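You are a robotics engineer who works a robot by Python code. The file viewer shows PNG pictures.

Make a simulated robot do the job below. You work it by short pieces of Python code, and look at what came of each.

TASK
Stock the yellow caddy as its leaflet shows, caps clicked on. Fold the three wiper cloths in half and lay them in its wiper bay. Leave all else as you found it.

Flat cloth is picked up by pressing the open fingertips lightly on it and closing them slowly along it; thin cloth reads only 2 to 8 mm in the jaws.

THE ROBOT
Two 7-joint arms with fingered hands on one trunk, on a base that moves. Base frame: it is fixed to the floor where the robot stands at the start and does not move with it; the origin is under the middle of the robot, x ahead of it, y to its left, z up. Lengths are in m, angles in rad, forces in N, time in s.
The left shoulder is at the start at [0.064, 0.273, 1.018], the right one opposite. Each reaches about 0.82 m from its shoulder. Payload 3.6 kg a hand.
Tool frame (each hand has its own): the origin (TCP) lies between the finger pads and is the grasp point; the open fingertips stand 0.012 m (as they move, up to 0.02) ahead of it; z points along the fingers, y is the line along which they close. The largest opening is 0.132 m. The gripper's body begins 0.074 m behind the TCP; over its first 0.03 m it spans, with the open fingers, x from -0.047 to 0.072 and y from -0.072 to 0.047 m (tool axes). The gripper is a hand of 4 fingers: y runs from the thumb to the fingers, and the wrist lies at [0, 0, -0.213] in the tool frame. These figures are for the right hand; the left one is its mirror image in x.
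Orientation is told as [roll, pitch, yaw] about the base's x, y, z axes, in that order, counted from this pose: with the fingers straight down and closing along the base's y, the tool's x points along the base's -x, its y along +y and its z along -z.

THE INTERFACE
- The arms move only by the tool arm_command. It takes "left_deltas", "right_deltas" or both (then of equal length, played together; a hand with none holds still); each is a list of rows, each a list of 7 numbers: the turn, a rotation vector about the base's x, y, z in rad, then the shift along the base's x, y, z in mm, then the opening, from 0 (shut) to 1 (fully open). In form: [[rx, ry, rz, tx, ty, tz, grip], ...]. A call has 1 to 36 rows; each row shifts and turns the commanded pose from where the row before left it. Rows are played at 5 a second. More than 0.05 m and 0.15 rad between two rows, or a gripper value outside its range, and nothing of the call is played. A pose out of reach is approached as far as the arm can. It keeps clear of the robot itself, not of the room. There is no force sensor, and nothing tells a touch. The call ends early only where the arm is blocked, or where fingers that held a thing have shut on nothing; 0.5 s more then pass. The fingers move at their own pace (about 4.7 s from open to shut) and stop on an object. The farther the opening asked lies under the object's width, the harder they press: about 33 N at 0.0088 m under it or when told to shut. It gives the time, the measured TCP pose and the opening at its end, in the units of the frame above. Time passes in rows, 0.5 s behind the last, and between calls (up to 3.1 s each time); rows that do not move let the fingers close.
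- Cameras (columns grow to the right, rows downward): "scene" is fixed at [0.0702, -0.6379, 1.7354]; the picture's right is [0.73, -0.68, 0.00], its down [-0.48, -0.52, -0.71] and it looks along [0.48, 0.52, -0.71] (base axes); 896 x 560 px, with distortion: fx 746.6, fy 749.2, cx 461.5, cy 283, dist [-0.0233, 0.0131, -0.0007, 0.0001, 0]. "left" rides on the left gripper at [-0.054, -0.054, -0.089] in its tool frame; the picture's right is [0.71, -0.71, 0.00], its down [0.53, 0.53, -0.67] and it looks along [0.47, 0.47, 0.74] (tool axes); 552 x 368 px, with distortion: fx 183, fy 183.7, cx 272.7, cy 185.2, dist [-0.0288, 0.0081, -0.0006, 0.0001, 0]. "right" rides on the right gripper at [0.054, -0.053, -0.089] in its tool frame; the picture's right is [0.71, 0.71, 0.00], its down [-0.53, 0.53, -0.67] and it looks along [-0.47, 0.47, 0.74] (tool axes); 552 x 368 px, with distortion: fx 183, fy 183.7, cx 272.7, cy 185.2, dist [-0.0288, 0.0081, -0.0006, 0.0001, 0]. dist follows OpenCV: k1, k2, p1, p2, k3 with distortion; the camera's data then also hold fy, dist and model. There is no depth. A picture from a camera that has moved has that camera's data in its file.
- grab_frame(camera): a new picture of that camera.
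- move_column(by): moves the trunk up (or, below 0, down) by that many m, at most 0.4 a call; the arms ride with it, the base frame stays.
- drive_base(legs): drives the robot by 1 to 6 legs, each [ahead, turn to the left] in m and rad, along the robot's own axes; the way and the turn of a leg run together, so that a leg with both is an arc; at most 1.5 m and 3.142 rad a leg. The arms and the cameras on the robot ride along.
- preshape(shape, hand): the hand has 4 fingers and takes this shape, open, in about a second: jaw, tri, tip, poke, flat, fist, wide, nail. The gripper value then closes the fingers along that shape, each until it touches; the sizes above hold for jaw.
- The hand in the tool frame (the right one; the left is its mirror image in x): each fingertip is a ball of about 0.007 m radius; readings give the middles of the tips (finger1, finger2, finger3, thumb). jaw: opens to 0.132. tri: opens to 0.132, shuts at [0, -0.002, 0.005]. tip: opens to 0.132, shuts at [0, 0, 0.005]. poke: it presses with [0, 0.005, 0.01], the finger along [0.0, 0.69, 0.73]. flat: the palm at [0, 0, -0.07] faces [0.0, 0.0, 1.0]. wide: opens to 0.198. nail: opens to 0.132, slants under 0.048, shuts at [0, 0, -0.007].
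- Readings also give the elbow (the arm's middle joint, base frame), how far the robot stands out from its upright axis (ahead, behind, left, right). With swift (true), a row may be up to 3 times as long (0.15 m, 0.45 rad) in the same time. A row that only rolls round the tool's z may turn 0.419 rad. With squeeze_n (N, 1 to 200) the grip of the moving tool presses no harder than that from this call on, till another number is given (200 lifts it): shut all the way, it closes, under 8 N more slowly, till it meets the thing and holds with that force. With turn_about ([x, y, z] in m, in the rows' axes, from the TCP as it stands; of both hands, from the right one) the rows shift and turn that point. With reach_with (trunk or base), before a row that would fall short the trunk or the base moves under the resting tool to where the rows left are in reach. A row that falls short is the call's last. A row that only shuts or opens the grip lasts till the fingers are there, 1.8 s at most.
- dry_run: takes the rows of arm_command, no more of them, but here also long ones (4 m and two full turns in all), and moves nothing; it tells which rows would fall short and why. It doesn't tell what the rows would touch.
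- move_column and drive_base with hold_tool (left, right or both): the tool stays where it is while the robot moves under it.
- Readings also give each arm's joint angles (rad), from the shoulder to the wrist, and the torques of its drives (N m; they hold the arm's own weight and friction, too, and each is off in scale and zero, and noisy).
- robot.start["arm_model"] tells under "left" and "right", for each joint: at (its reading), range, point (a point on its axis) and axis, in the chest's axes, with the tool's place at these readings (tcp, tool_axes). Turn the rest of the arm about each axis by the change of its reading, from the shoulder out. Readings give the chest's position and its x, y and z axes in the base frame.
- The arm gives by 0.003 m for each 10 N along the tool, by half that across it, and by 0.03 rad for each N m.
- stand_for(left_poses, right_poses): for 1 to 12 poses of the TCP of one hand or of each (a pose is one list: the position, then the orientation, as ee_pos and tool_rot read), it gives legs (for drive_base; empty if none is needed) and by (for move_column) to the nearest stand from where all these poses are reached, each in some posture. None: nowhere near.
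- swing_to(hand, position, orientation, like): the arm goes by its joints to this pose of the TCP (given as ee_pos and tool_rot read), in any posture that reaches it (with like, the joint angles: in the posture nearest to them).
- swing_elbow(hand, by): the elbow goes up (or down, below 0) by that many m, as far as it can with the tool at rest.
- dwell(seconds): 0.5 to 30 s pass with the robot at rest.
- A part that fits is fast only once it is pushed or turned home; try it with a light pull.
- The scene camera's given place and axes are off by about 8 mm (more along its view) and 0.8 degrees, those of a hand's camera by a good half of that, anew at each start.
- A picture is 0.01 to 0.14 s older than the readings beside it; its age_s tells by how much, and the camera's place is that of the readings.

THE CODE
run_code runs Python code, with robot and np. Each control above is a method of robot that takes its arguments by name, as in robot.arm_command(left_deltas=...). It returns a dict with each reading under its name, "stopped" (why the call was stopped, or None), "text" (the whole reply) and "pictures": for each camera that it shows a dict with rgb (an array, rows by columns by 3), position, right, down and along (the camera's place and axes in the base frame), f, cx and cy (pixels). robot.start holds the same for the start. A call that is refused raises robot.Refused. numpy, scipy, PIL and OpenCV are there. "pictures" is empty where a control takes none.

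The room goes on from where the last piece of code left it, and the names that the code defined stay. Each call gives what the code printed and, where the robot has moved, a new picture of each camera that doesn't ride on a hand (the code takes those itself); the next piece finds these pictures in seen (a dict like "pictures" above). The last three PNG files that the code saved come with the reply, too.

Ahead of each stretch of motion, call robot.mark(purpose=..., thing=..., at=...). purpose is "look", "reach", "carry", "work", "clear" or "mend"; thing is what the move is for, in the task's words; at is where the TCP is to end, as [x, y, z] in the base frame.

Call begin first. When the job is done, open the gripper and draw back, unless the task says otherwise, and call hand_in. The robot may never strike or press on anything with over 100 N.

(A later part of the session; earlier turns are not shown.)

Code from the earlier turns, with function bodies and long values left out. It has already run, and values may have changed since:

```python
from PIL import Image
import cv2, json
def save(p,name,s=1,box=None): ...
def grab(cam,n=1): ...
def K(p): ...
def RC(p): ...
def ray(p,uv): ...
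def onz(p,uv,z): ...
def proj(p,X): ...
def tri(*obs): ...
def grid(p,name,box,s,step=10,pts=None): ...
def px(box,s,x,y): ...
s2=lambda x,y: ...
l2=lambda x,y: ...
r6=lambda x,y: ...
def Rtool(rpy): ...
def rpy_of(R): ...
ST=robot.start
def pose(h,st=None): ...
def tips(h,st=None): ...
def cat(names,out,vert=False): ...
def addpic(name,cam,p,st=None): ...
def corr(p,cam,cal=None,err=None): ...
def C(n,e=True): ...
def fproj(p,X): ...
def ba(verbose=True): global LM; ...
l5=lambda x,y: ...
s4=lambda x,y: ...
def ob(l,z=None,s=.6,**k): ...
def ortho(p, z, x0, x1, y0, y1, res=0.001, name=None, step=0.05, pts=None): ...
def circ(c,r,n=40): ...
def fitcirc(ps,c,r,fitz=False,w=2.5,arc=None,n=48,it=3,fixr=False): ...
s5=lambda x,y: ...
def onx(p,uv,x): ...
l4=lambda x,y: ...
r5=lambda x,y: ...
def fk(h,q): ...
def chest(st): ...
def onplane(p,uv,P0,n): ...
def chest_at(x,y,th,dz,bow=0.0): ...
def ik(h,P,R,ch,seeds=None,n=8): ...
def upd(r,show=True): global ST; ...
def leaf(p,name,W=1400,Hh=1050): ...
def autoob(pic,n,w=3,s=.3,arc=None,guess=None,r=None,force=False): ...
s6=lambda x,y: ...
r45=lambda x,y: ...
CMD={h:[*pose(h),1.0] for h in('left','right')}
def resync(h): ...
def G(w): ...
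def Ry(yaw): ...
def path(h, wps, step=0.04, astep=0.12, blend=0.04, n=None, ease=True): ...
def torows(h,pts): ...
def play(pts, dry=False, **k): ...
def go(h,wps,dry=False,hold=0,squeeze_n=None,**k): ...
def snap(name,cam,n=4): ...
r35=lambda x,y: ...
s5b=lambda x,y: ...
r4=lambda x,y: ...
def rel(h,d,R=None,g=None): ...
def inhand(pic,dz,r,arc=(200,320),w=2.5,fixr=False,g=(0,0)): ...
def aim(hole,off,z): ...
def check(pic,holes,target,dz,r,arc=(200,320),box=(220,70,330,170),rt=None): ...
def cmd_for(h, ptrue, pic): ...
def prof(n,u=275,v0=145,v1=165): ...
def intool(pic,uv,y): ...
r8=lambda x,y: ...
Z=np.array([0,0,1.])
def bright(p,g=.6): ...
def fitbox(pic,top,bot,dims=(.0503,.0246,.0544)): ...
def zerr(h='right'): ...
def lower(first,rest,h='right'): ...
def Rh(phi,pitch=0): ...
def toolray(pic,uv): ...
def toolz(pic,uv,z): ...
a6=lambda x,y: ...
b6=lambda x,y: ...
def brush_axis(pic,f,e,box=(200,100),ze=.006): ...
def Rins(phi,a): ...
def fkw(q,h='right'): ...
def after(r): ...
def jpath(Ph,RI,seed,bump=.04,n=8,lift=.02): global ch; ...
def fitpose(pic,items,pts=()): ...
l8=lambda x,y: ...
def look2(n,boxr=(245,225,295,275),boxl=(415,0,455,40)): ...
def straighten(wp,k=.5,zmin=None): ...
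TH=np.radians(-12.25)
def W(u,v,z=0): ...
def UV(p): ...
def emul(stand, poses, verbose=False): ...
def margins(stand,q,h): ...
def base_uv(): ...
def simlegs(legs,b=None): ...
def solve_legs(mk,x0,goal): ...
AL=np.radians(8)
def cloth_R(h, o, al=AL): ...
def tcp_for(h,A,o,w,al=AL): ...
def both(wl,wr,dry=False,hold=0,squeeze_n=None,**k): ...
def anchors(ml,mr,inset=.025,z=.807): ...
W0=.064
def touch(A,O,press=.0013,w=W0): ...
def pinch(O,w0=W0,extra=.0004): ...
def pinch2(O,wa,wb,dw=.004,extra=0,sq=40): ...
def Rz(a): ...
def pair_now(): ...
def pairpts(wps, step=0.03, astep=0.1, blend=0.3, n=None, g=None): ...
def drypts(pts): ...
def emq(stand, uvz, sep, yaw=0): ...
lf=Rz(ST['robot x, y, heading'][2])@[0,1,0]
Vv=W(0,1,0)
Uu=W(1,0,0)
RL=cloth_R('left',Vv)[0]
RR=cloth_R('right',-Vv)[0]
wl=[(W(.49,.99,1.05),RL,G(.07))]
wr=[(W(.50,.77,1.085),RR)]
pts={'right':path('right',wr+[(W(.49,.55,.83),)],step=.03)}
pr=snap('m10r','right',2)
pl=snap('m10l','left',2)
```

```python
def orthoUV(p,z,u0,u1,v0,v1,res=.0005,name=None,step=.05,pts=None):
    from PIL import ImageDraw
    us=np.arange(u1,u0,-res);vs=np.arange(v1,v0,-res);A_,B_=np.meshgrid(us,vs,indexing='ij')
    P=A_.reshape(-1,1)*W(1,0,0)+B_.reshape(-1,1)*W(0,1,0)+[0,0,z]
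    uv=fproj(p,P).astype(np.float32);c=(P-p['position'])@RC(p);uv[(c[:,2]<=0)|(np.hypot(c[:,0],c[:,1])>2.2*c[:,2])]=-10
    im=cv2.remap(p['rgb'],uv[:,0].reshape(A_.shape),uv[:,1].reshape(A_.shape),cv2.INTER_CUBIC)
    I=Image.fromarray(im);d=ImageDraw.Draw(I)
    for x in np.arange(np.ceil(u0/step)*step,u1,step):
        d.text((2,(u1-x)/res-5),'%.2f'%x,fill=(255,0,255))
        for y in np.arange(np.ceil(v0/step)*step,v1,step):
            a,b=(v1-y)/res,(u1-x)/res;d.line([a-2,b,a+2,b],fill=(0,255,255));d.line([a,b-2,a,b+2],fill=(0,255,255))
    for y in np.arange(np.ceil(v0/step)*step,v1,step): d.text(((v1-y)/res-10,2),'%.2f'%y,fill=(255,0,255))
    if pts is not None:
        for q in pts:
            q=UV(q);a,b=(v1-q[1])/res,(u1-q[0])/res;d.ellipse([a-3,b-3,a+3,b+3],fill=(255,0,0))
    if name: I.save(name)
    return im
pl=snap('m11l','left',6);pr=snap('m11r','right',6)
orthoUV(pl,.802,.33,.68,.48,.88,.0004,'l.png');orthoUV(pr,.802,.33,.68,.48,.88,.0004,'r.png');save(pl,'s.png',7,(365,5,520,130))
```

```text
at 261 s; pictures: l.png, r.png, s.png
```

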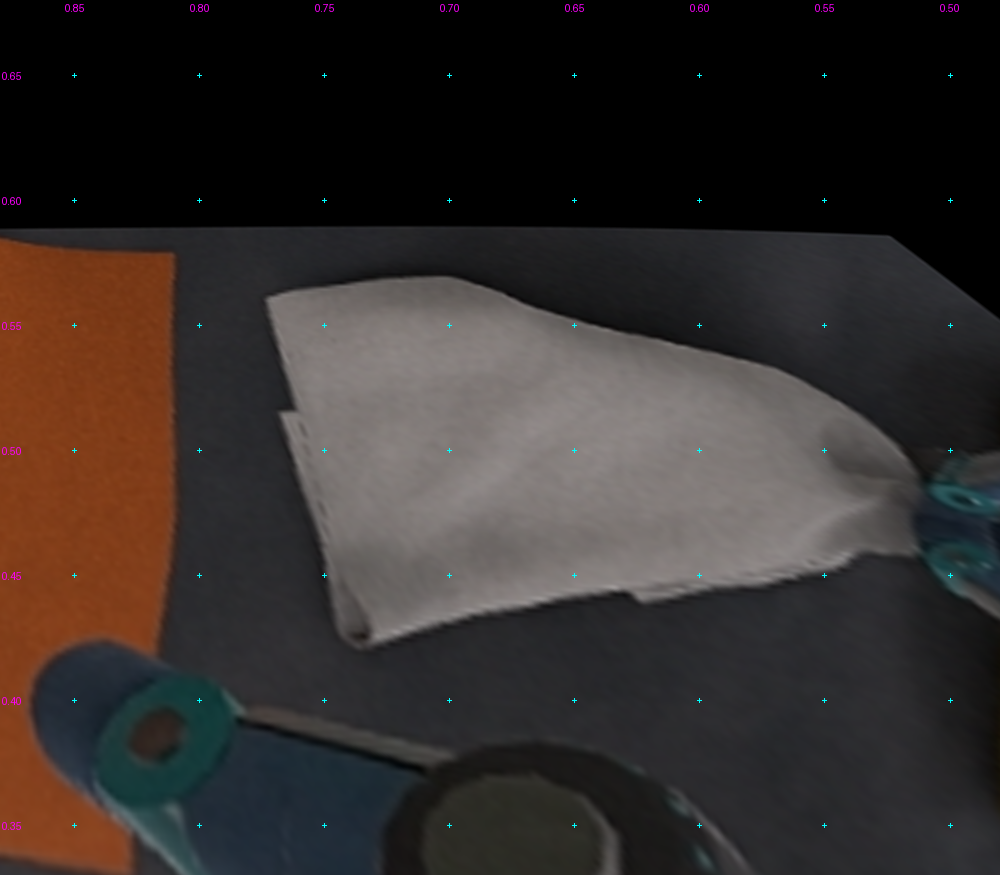

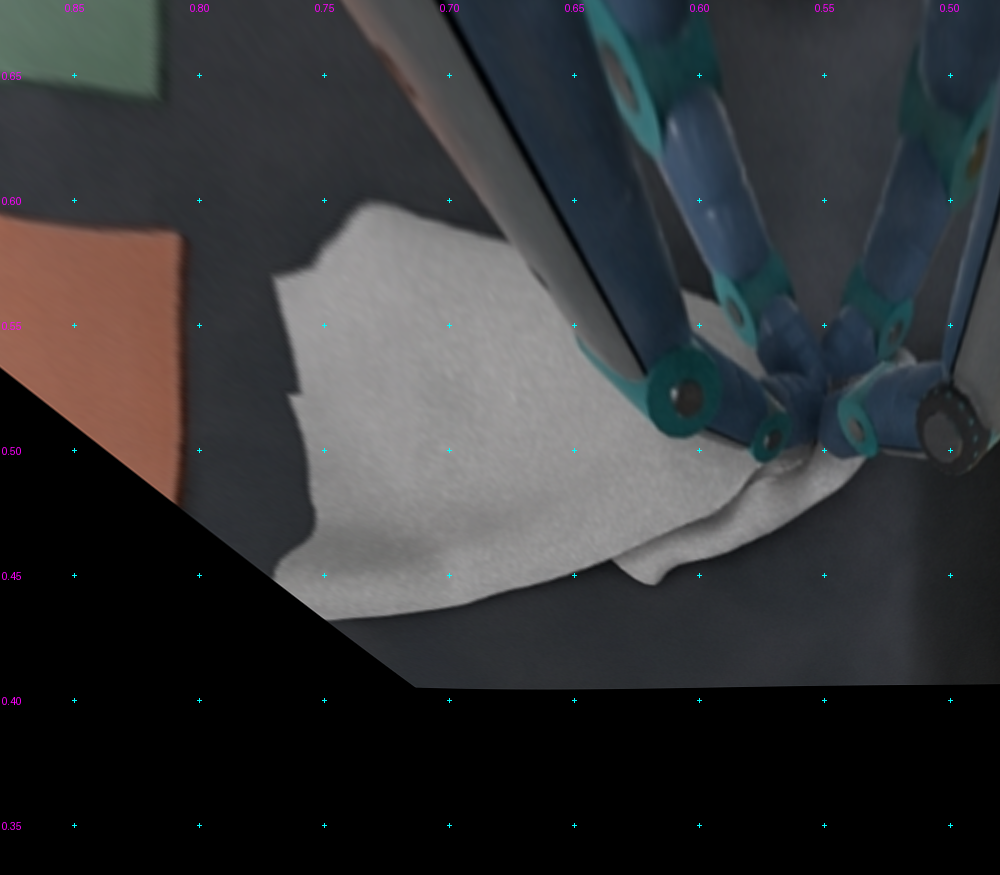

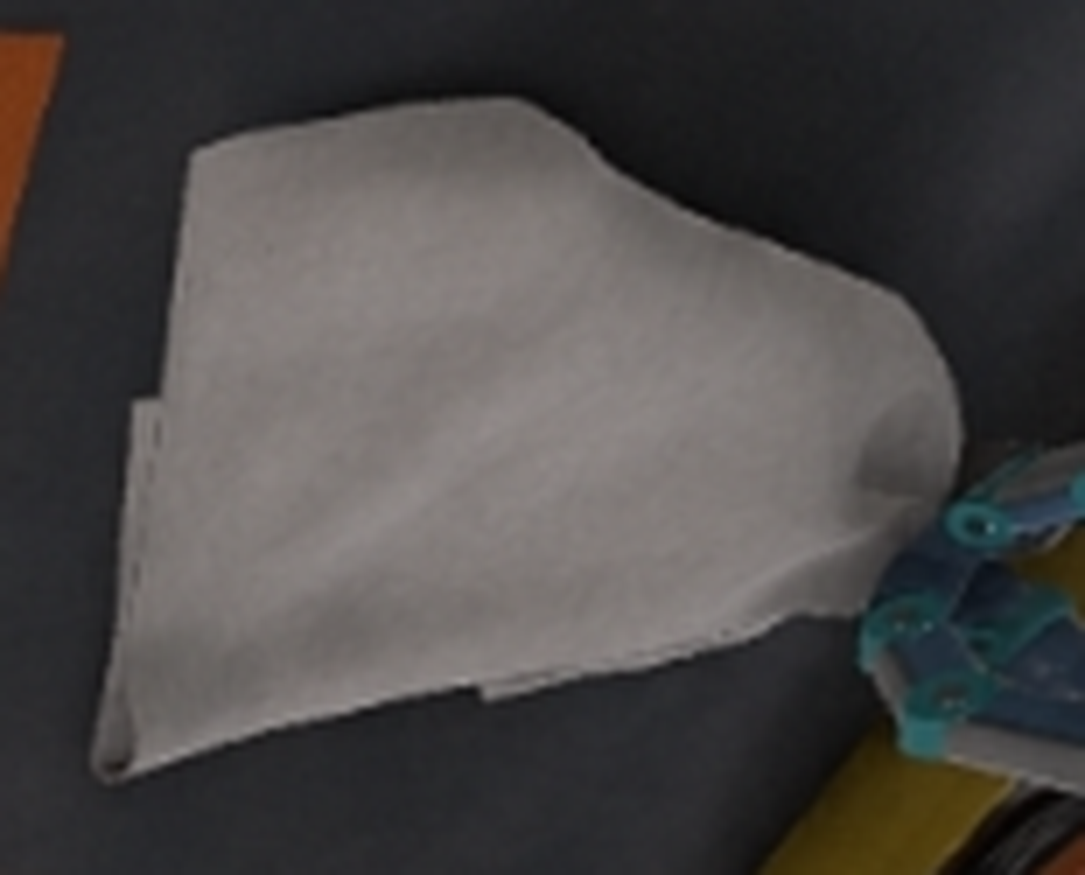

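```python
ims=[orthoUV(C(n),.801,.30,.64,.47,.83,.0007,'t%d.png'%i) for i,n in enumerate(['m1r','m1l','m3r','m3l','m4r','m4l'])]
I=[np.array(Image.open('t%d.png'%i)) for i in range(6)]
Image.fromarray(np.vstack([np.hstack(I[0:2]),np.hstack(I[2:4])])).save('l.png');Image.fromarray(np.hstack(I[4:6])).save('r.png')
```

```text
at 261 s; pictures: t5.png, l.png, r.png
```

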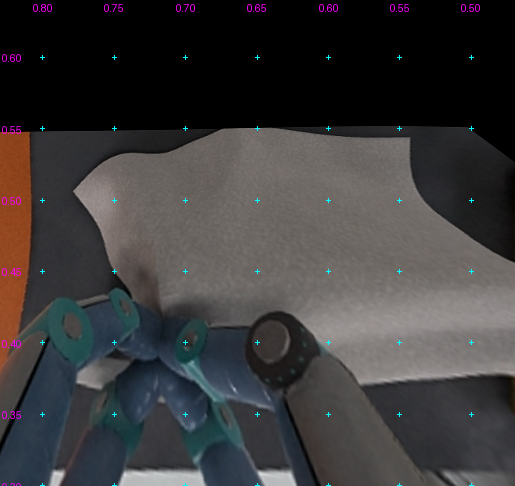

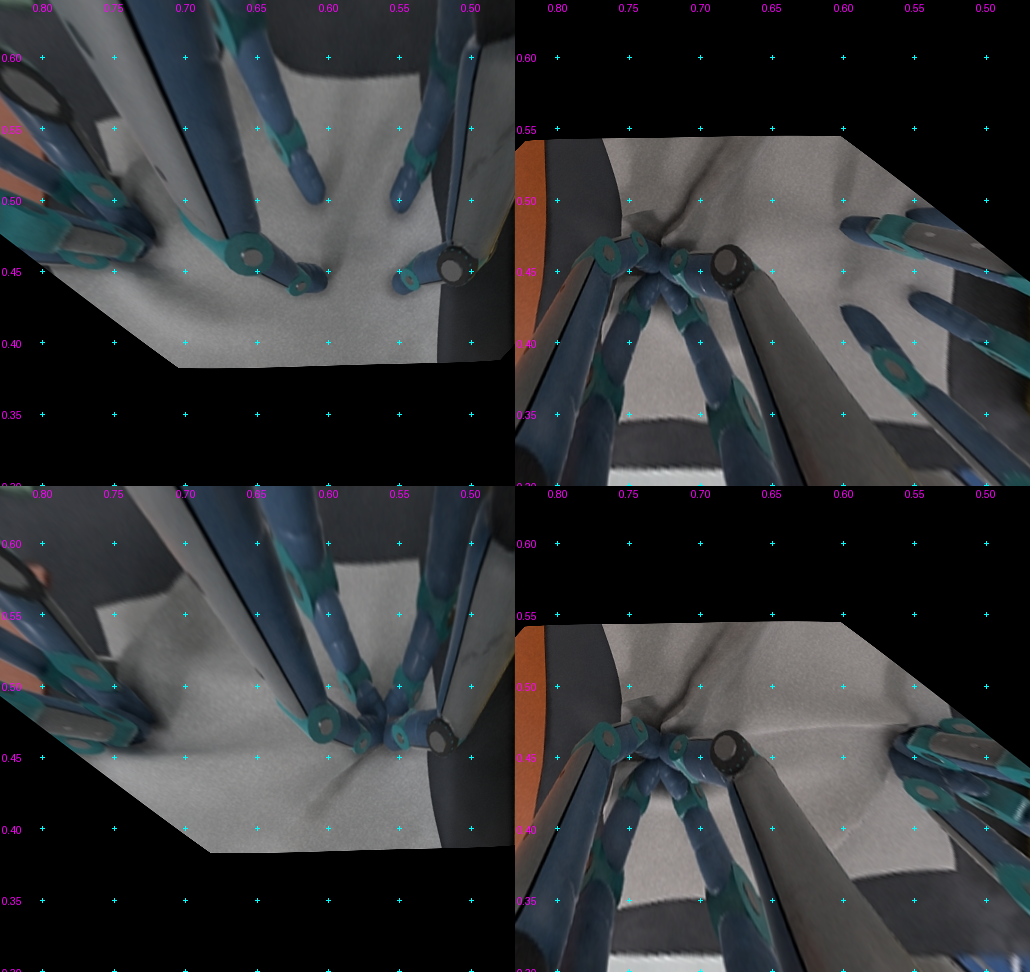

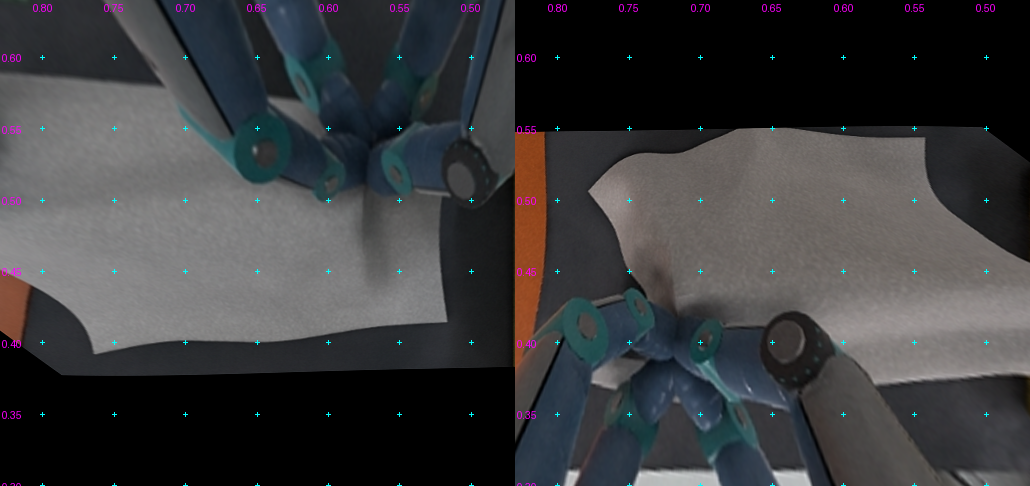

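```python
a=np.radians(12);oL=-np.sin(a)*Uu+np.cos(a)*Vv;ALL=np.radians(14)
AL_=W(.447,.726,.808)
T,R=tcp_for('left',AL_,oL,W0,ALL);print(UV(T))
wl=[(T+[0,0,.09]+oL*.03,R,G(W0)),(T+[0,0,.035],R)]
wr=[rel('right',Vv*.008+[0,0,-.008])]
if both(wl,wr,dry=True):
    robot.mark(purpose='mend',thing='white wiper cloth',at=T.tolist())
    both(wl,wr)
    print([UV(t) for t in tips('left')],ST['right_fingertips'])
    pl=snap('m12l','left',3);save(pl,'l.png',2);orthoUV(pl,.803,.36,.60,.55,.83,.0003,'r.png',pts=tips('left'))
```

```text
[0.4523 0.701  0.8195]
10 ['every row is in reach']
left t 263.3 at [0.5899 0.5895 0.8542] err mm [-0.9  0.4 -0.3] rot err [ 0.     0.003 -0.003] w 0.0646 q [ 1.17  0.76 -1.58  1.88 -1.83  0.98  0.38]
right t 263.3 at [0.5968 0.4385 0.8334] err mm [-0.4 -2.8  1.4] rot err [-0.001  0.001  0.005] w 0.0163 q [ 1.14  0.47 -1.57  1.83  1.03 -1.19  1.31]
[array([0.4734, 0.732 , 0.8432]), array([0.4191, 0.7203, 0.8431]), array([0.4298, 0.6683, 0.8555]), array([0.4839, 0.6797, 0.8561])] [[0.0051, 0.0002, 0.0003], [-0.0006, 0.0034, -0.0008], [-0.0069, 0.0005, 0.0019], [0.0003, -0.0095, 0.0016]]
at 263 s; pictures: scene, l.png, r.png
```

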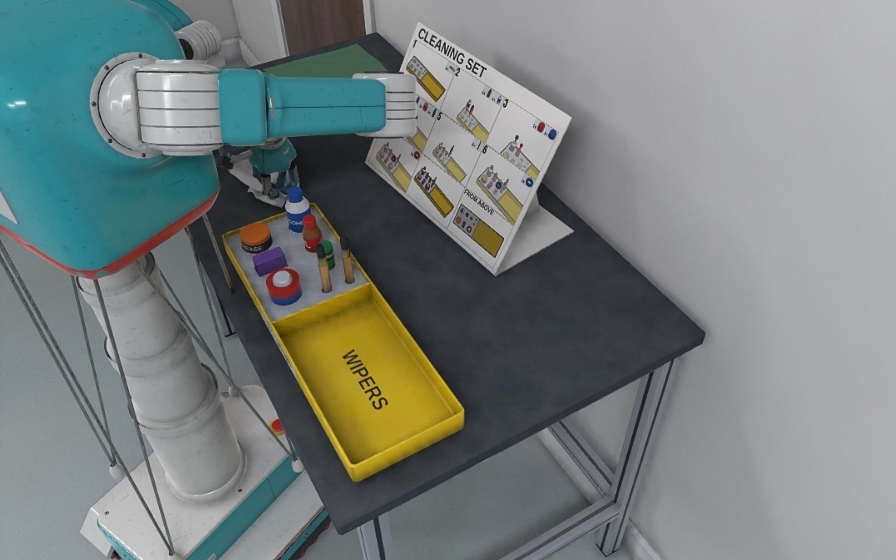

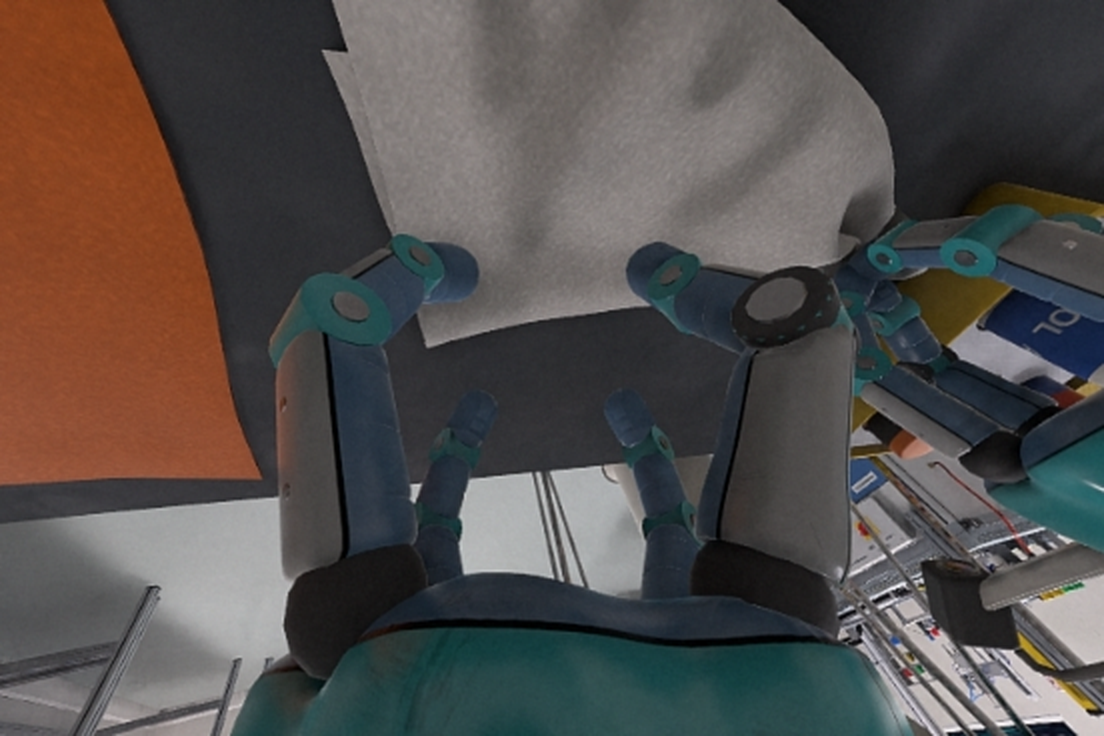

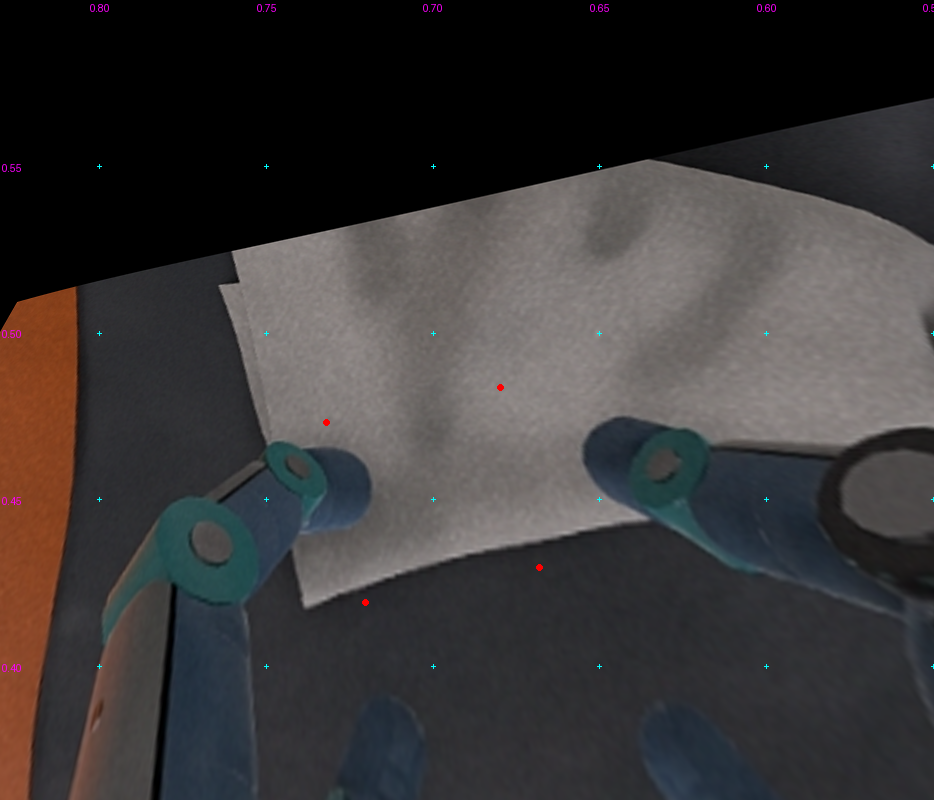

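```python
AL_=W(.450,.722,.808)
T,R=tcp_for('left',AL_,oL,W0,ALL)
e0=zerr('left')
go('left',[(T+[0,0,.012],R),(T+[0,0,-.001],R)],n=5,blend=.004)
print(zerr('left')-e0,[UV(t) for t in tips('left')])
pl=snap('m13l','left',3);save(pl,'l.png',2)
```

```text
left t 264.8 at [0.5931 0.5852 0.8205] err mm [0.3 0.7 2. ] rot err [ 0.002 -0.005 -0.003] w 0.0646 q [ 1.12  0.7  -1.6   1.79 -1.88  0.94  0.36]
0.0023000000000000798 [array([0.4763, 0.7264, 0.8102]), array([0.4232, 0.7168, 0.8092]), array([0.4339, 0.6648, 0.8215]), array([0.4879, 0.6762, 0.8225])]
at 265 s; pictures: scene, l.png
```

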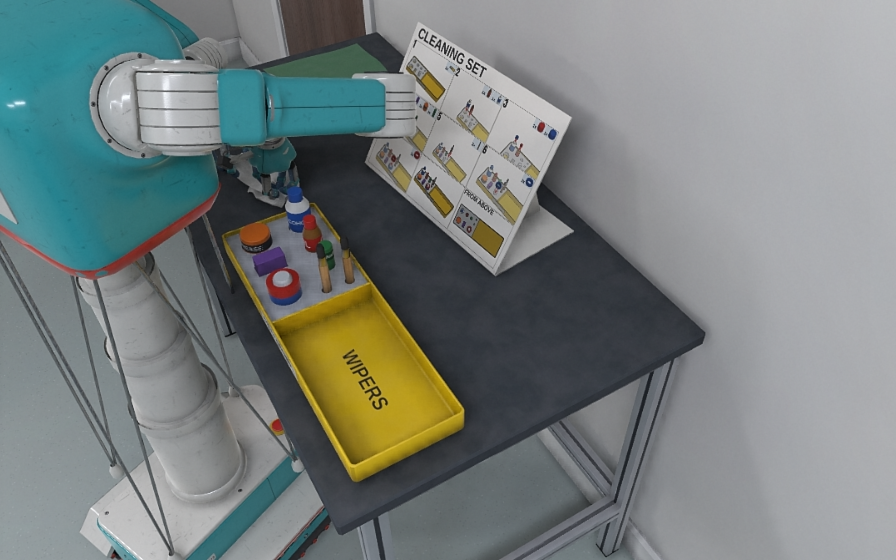

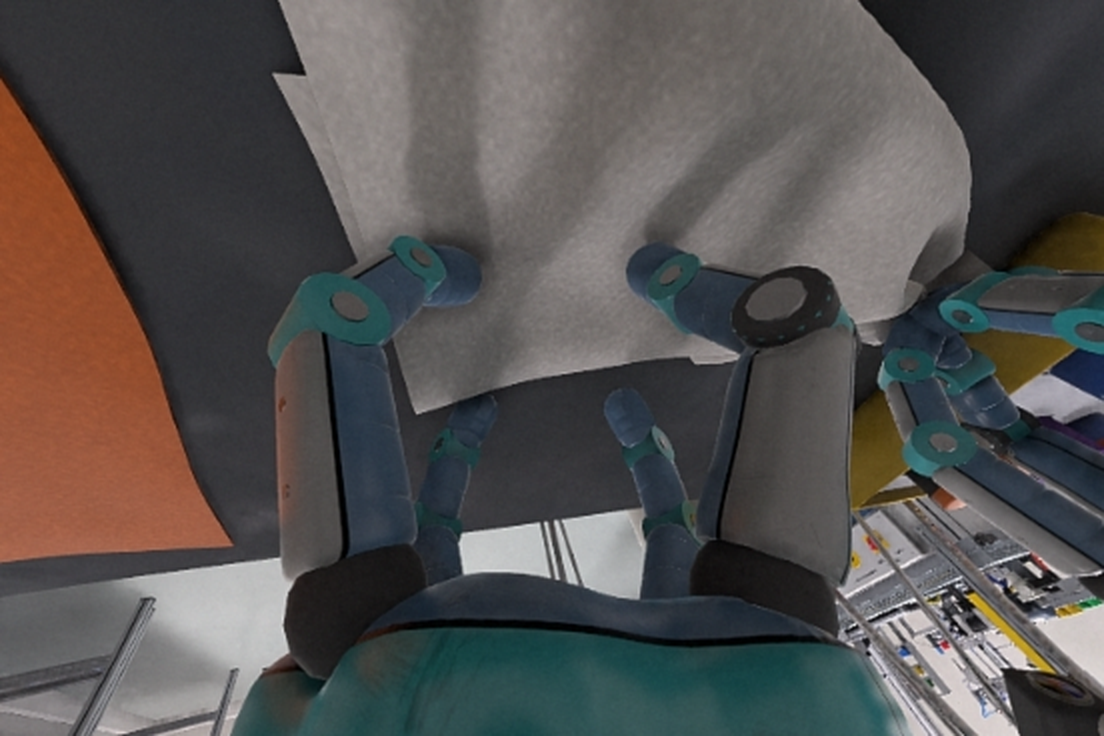

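```python
eF=np.cross(Z,oL);print(UV(eF))
def rho(w): return max(w/2+.007,.0105)
def close_pts(h,o,al,wa,wb,side=None,dw=.004,extra=0.):
    Ac=CMD[h][0]-tcp_for(h,np.zeros(3),o,wa,al)[0]
    ws=list(np.arange(wa-dw,max(wb,.008)-1e-6,-dw))+([0,0] if wb==0 else [])
    s=np.zeros(3) if side is None else side
    return [(tcp_for(h,Ac+s*(rho(wa)-rho(w))*.7071-[0,0,extra*min(1,(i+1)/4)],o,w,al)[0],CMD[h][1],G(w)) for i,w in enumerate(ws)]
play({'left':close_pts('left',oL,ALL,.064,.036,eF)},squeeze_n=20)
print(ST['left_fingertips'],[UV(t) for t in tips('left')])
pl=snap('m14l','left',3);save(pl,'l.png',2);pr=snap('m14r','right',3);orthoUV(pr,.802,.38,.62,.55,.83,.0003,'r.png',pts=tips('left'))
```

```text
[-0.9781 -0.2079  0.    ]
left t 266.7 at [0.5822 0.5941 0.8167] err mm [-0.8 -0.1  0.6] rot err [-0.003  0.    -0.003] w 0.0339 q [ 1.1   0.74 -1.61  1.83 -1.9   0.93  0.36]
[[-0.0194, -0.0006, 0.004], [-0.0003, 0.021, 0.0052], [0.0223, 0.0, 0.0046], [-0.0001, -0.0241, 0.005]] [array([0.4543, 0.7187, 0.8096]), array([0.4258, 0.7141, 0.808 ]), array([0.4308, 0.6848, 0.8161]), array([0.4633, 0.6903, 0.816 ])]
at 267 s; pictures: scene, l.png, r.png
```

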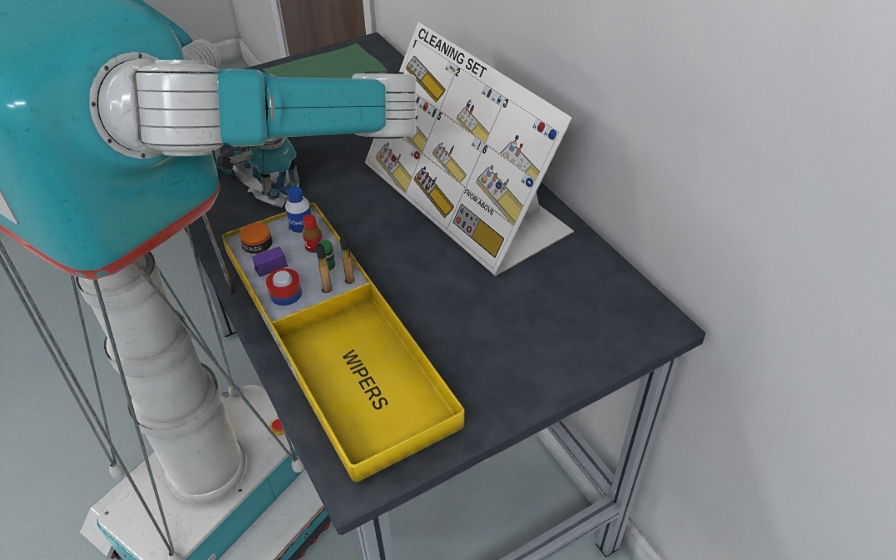

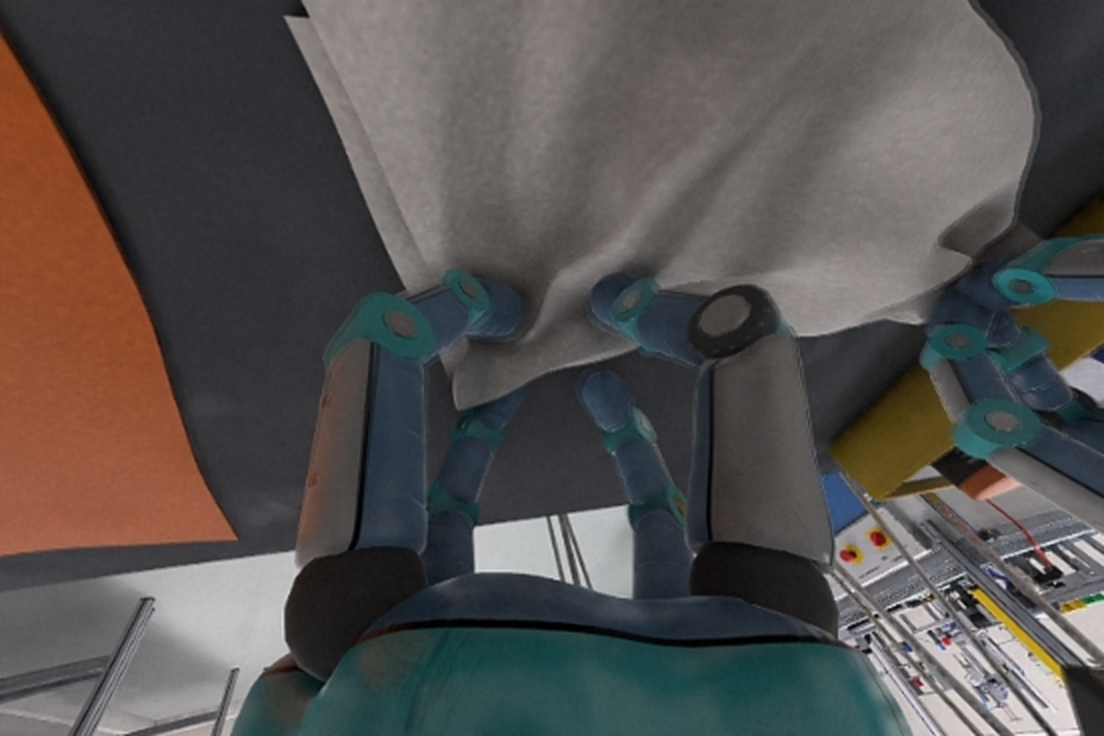

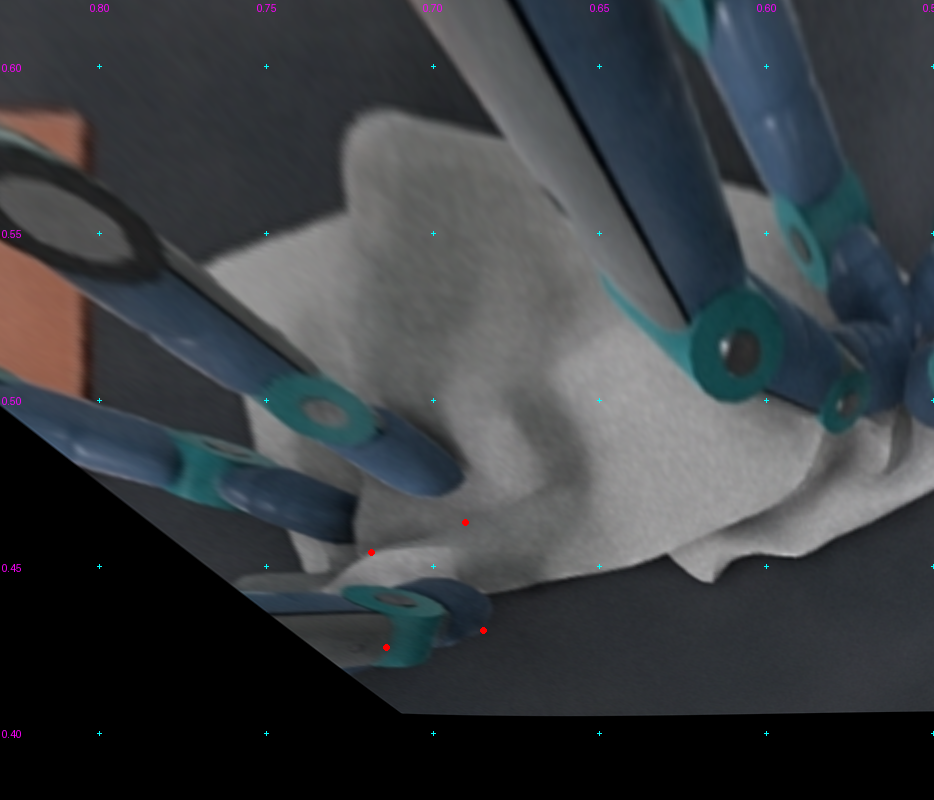

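```python
print(UV(onz(C('m13l'),(272/2,73/2),.801)),UV(onz(C('m14l'),(285/2,16/2),.801)))
```

```text
[0.5143 0.7652 0.801 ] [0.5114 0.7659 0.801 ]
at 267 s; pictures: none, as the robot has not moved
```

```python
play({'left':close_pts('left',oL,ALL,.036,0,eF*.7,extra=.002)},squeeze_n=20)
print(ST['left_fingertips'],[UV(t) for t in tips('left')])
pl=snap('m15l','left',3);save(pl,'l.png',2);pr=snap('m15r','right',3);save(pr,'r.png',2)
```

```text
left t 269.3 at [0.5757 0.6038 0.8125] err mm [-0.1 -0.4  0.9] rot err [-0.002 -0.    -0.005] w 0.0208 q [ 1.09  0.77 -1.62  1.84 -1.92  0.92  0.35]
[[-0.009, 0.0002, 0.0014], [-0.0003, 0.0092, 0.0015], [0.0056, 0.0001, 0.001], [0.0, -0.0101, 0.0006]] [array([0.4394, 0.7193, 0.8096]), array([0.4271, 0.7169, 0.8094]), array([0.4313, 0.7075, 0.8125]), array([0.4429, 0.7067, 0.8137])]
at 269 s; pictures: scene, l.png, r.png
```

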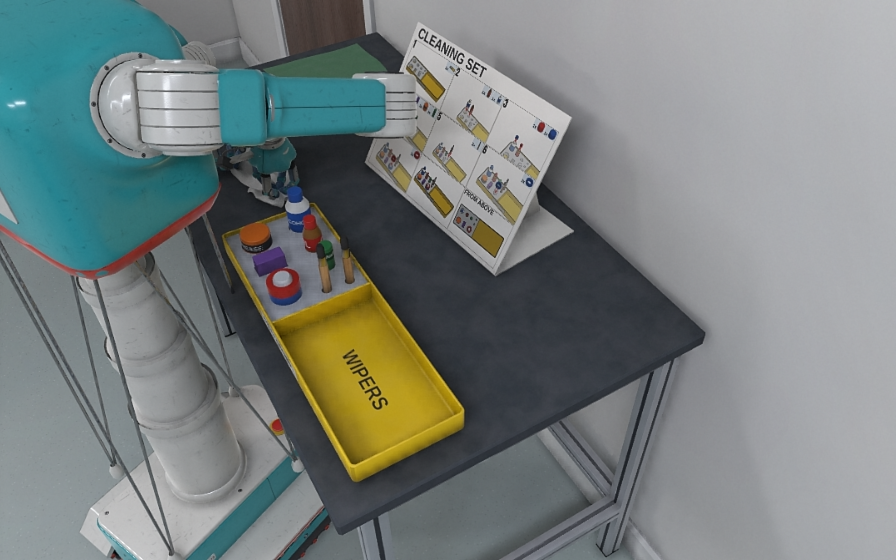

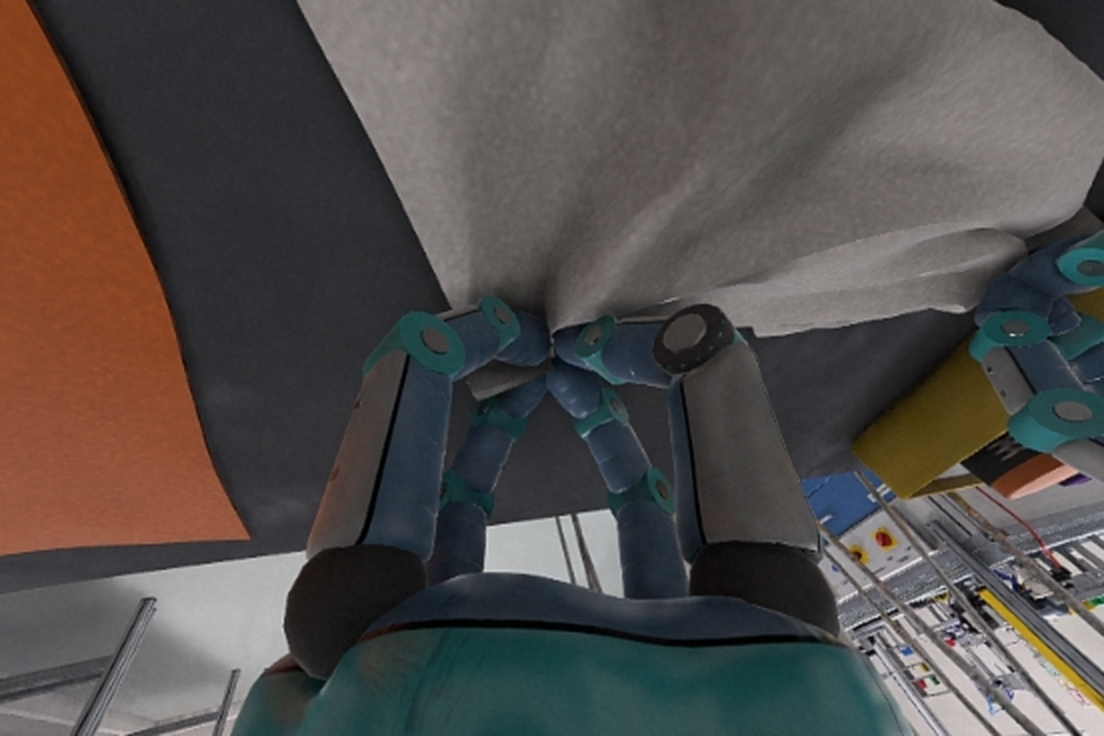

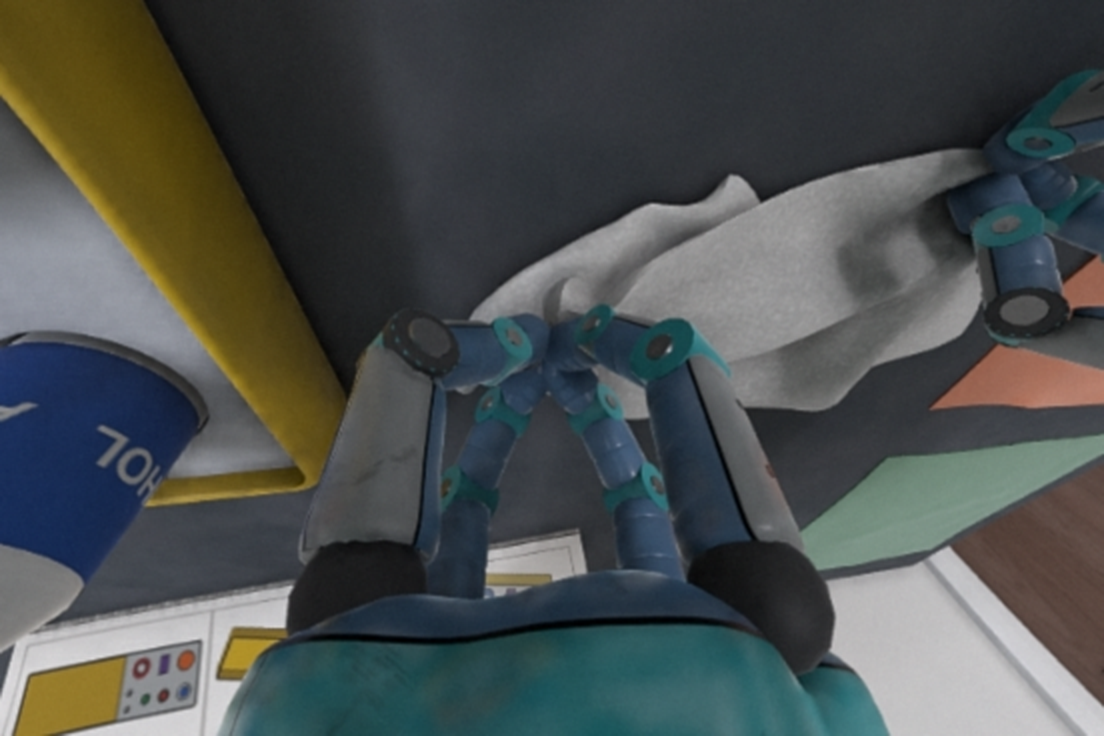

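```python
def pair_wp(mid,yaw,sep,al=AL):
    o=Rz(yaw)@[0,1,0];mid=np.array(mid,float)
    return (mid+o*sep/2,cloth_R('left',o,al)[0]),(mid-o*sep/2,cloth_R('right',-o,al)[0])
q=pair_now();hd=ST['robot x, y, heading'][2];print(q)
l1,r1=pair_wp([q[0]+.008,q[1],.90],q[3],.166)
l2,r2=pair_wp([q[0]+.035,q[1]-.015,1.08],hd,.166)
if both([l1,l2],[r1,r2],dry=True,step=.025):
    robot.mark(purpose='carry',thing='white wiper cloth',at=r2[0].tolist())
    both([l1,l2],[r1,r2],step=.025)
    print(ST['left_fingertips'],ST['right_fingertips'])
    pl=snap('m16l','left',2);save(pl,'l.png',2);pr=snap('m16r','right',2);save(pr,'r.png',2)
```

```text
[0.5865 0.5227 0.8218 0.1306 0.1642]
12 ['every row is in reach']
left t 272.3 at [0.6041 0.5891 1.0804] err mm [-0.3  0.1  0.4] rot err [-0.003 -0.    -0.002] w 0.0176 q [ 1.57  0.9  -1.32  2.05 -1.41  1.36  0.67]
right t 272.3 at [0.6388 0.4236 1.0819] err mm [ 0.1 -2.9  1.9] rot err [-0.001  0.001 -0.   ] w 0.0163 q [ 1.55  0.73 -1.25  1.96  1.68 -1.43  0.75]
[[-0.0096, -0.0005, 0.0021], [-0.0003, 0.0092, 0.0015], [0.0062, -0.0006, 0.0008], [0.0002, -0.0102, 0.0021]] [[0.0054, 0.0001, 0.001], [-0.0006, 0.0034, -0.0008], [-0.0064, -0.0001, 0.0017], [0.0003, -0.0095, 0.0016]]
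at 273 s; pictures: scene, l.png, r.png
```

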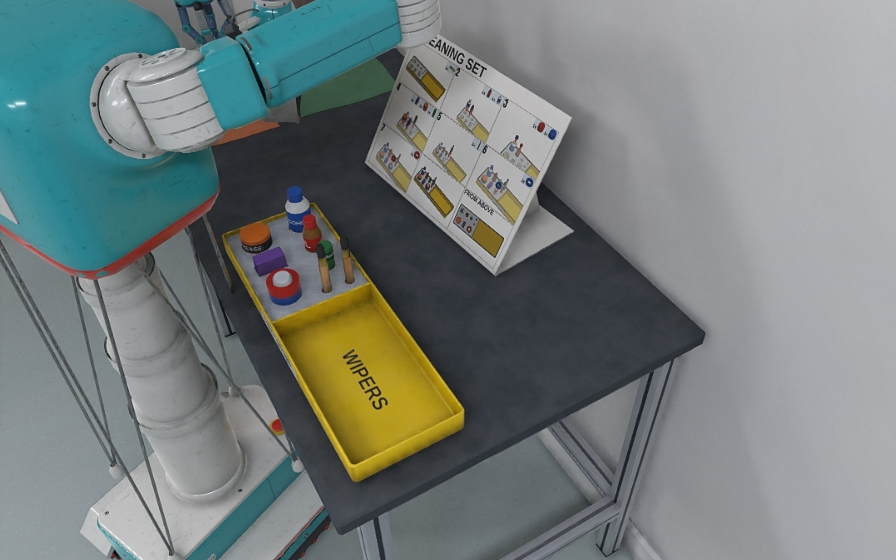

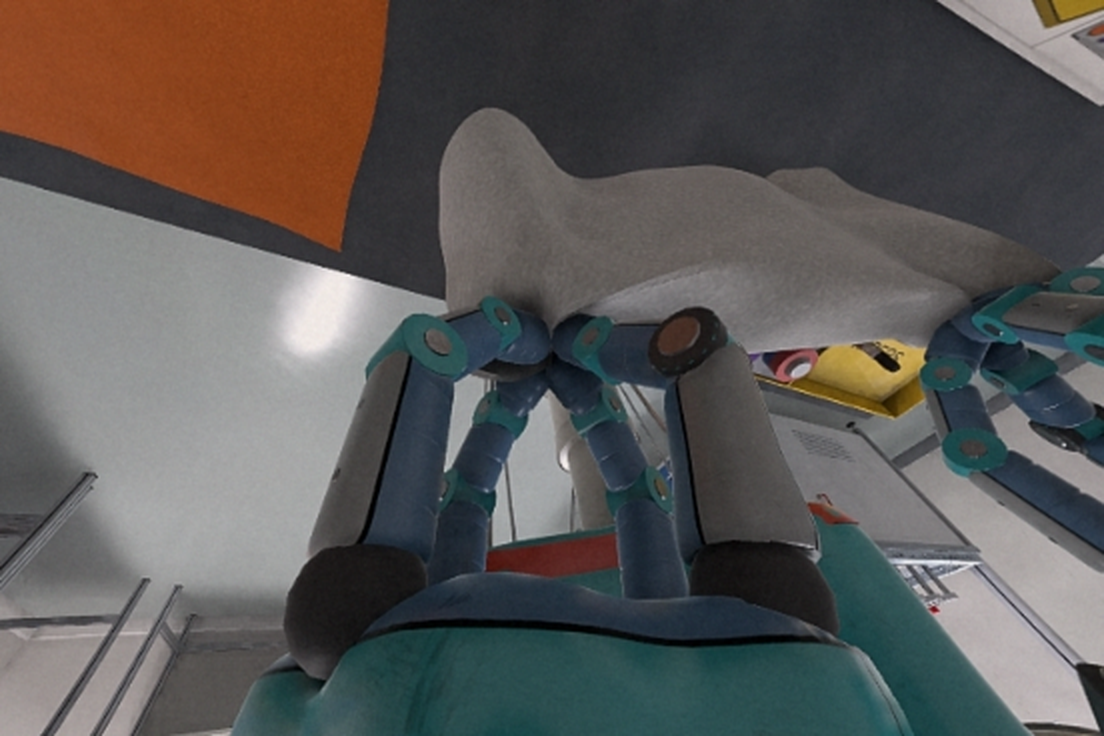

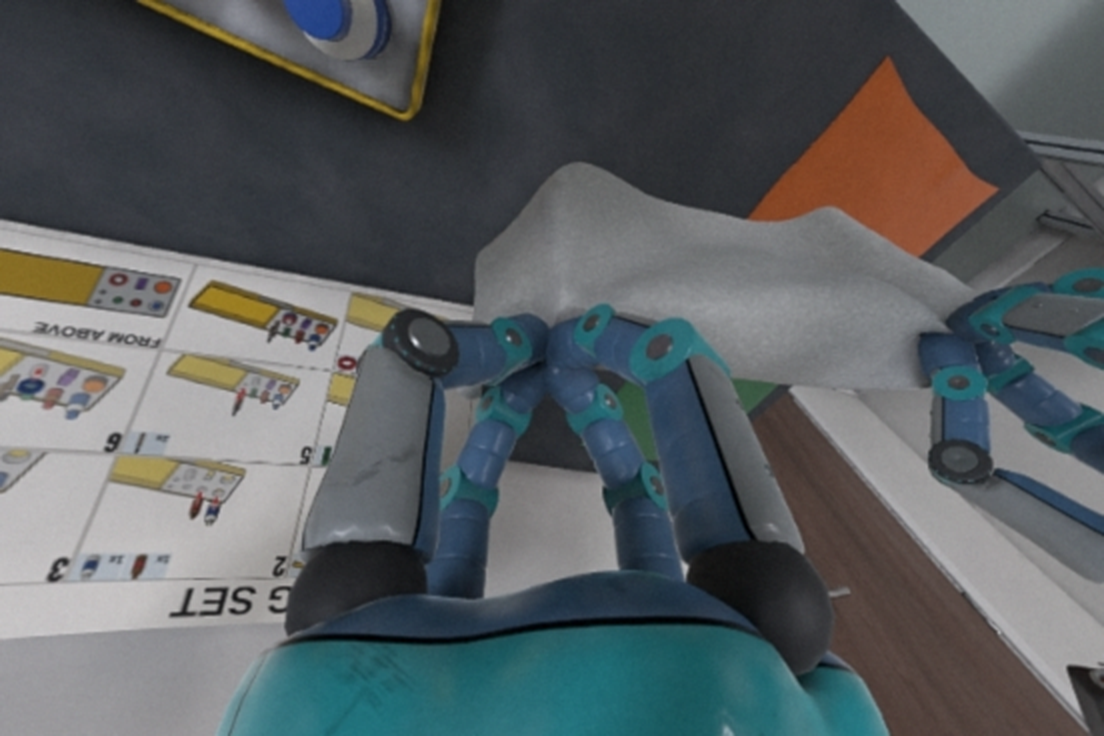

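```python
q=pair_now()
robot.mark(purpose='carry',thing='white wiper cloth',at=W(.46,.22,1.08).tolist())
play(pairpts([[*q[:4],q[4]-.009]],n=2))
r=robot.drive_base(legs=[[0,-.965]]);after(r);print(base_uv(),UV(CMD['left'][0]),UV(CMD['right'][0]),ST['left_gripper_width'],ST['right_gripper_width'])
print(ST['left_fingertips'],ST['right_fingertips'])
if not r['stopped']:
    sep=pair_now()[4]
    def pq(u,v,z,s=None,yaw=0): return [*W(u,v,z),TH+yaw,s or sep]
    drypts(pairpts([pq(.555,.078,1.06),pq(.575,.078,.93),pq(.45,.078,.87),pq(.393,.078,.825)],step=.035))
pl=snap('m17l','left',1);save(pl,'l.png',2);pr=snap('m17r','right',1);save(pr,'r.png',2)
```

```text
left t 273.8 at [0.6054 0.5852 1.08  ] err mm [0.1 0.6 0. ] rot err [-0.003 -0.    -0.002] w 0.0176 q [ 1.57  0.89 -1.32  2.04 -1.41  1.36  0.68]
right t 273.8 at [0.6378 0.4282 1.0815] err mm [ 0.  -2.7  1.5] rot err [-0.001  0.001 -0.   ] w 0.0163 q [ 1.55  0.72 -1.25  1.94  1.68 -1.43  0.76]
stopped None [0.289, 0.4364, -0.772] [0.2896, 0.4371, 1.2396]
left [0.6305, 0.2514, 1.0805] [-0.103, 0.102, 0.013] [1.573, 0.887, -1.316, 2.037, -1.415, 1.356, 0.679]
right [0.5191, 0.1367, 1.0816] [0.098, 0.098, -1.546] [1.552, 0.721, -1.246, 1.948, 1.679, -1.433, 0.754]
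[  0.1898   0.4878 -31.9823] [0.5628 0.3795 1.0805] [0.4783 0.2437 1.0816] 0.0173 0.0163
[[-0.0096, -0.0005, 0.0021], [-0.0003, 0.0092, 0.0015], [0.0049, 0.0, -0.0003], [0.0002, -0.0102, 0.0021]] [[0.0053, 0.0005, -0.0008], [-0.0006, 0.0034, -0.0008], [-0.0075, -0.0004, 0.0018], [0.0003, -0.0095, 0.0016]]
19 ["left hand would fall short: row 16, 17, 18, 19 (row 16: the arm would meet the robot's body; short by 0.007 m and 0.0 rad; the last pose is in reach with the trunk moved by -0.4 m; with reach_with the robot looks for a place from which the rows are in reach)"]
at 278 s; pictures: scene, l.png, r.png
```

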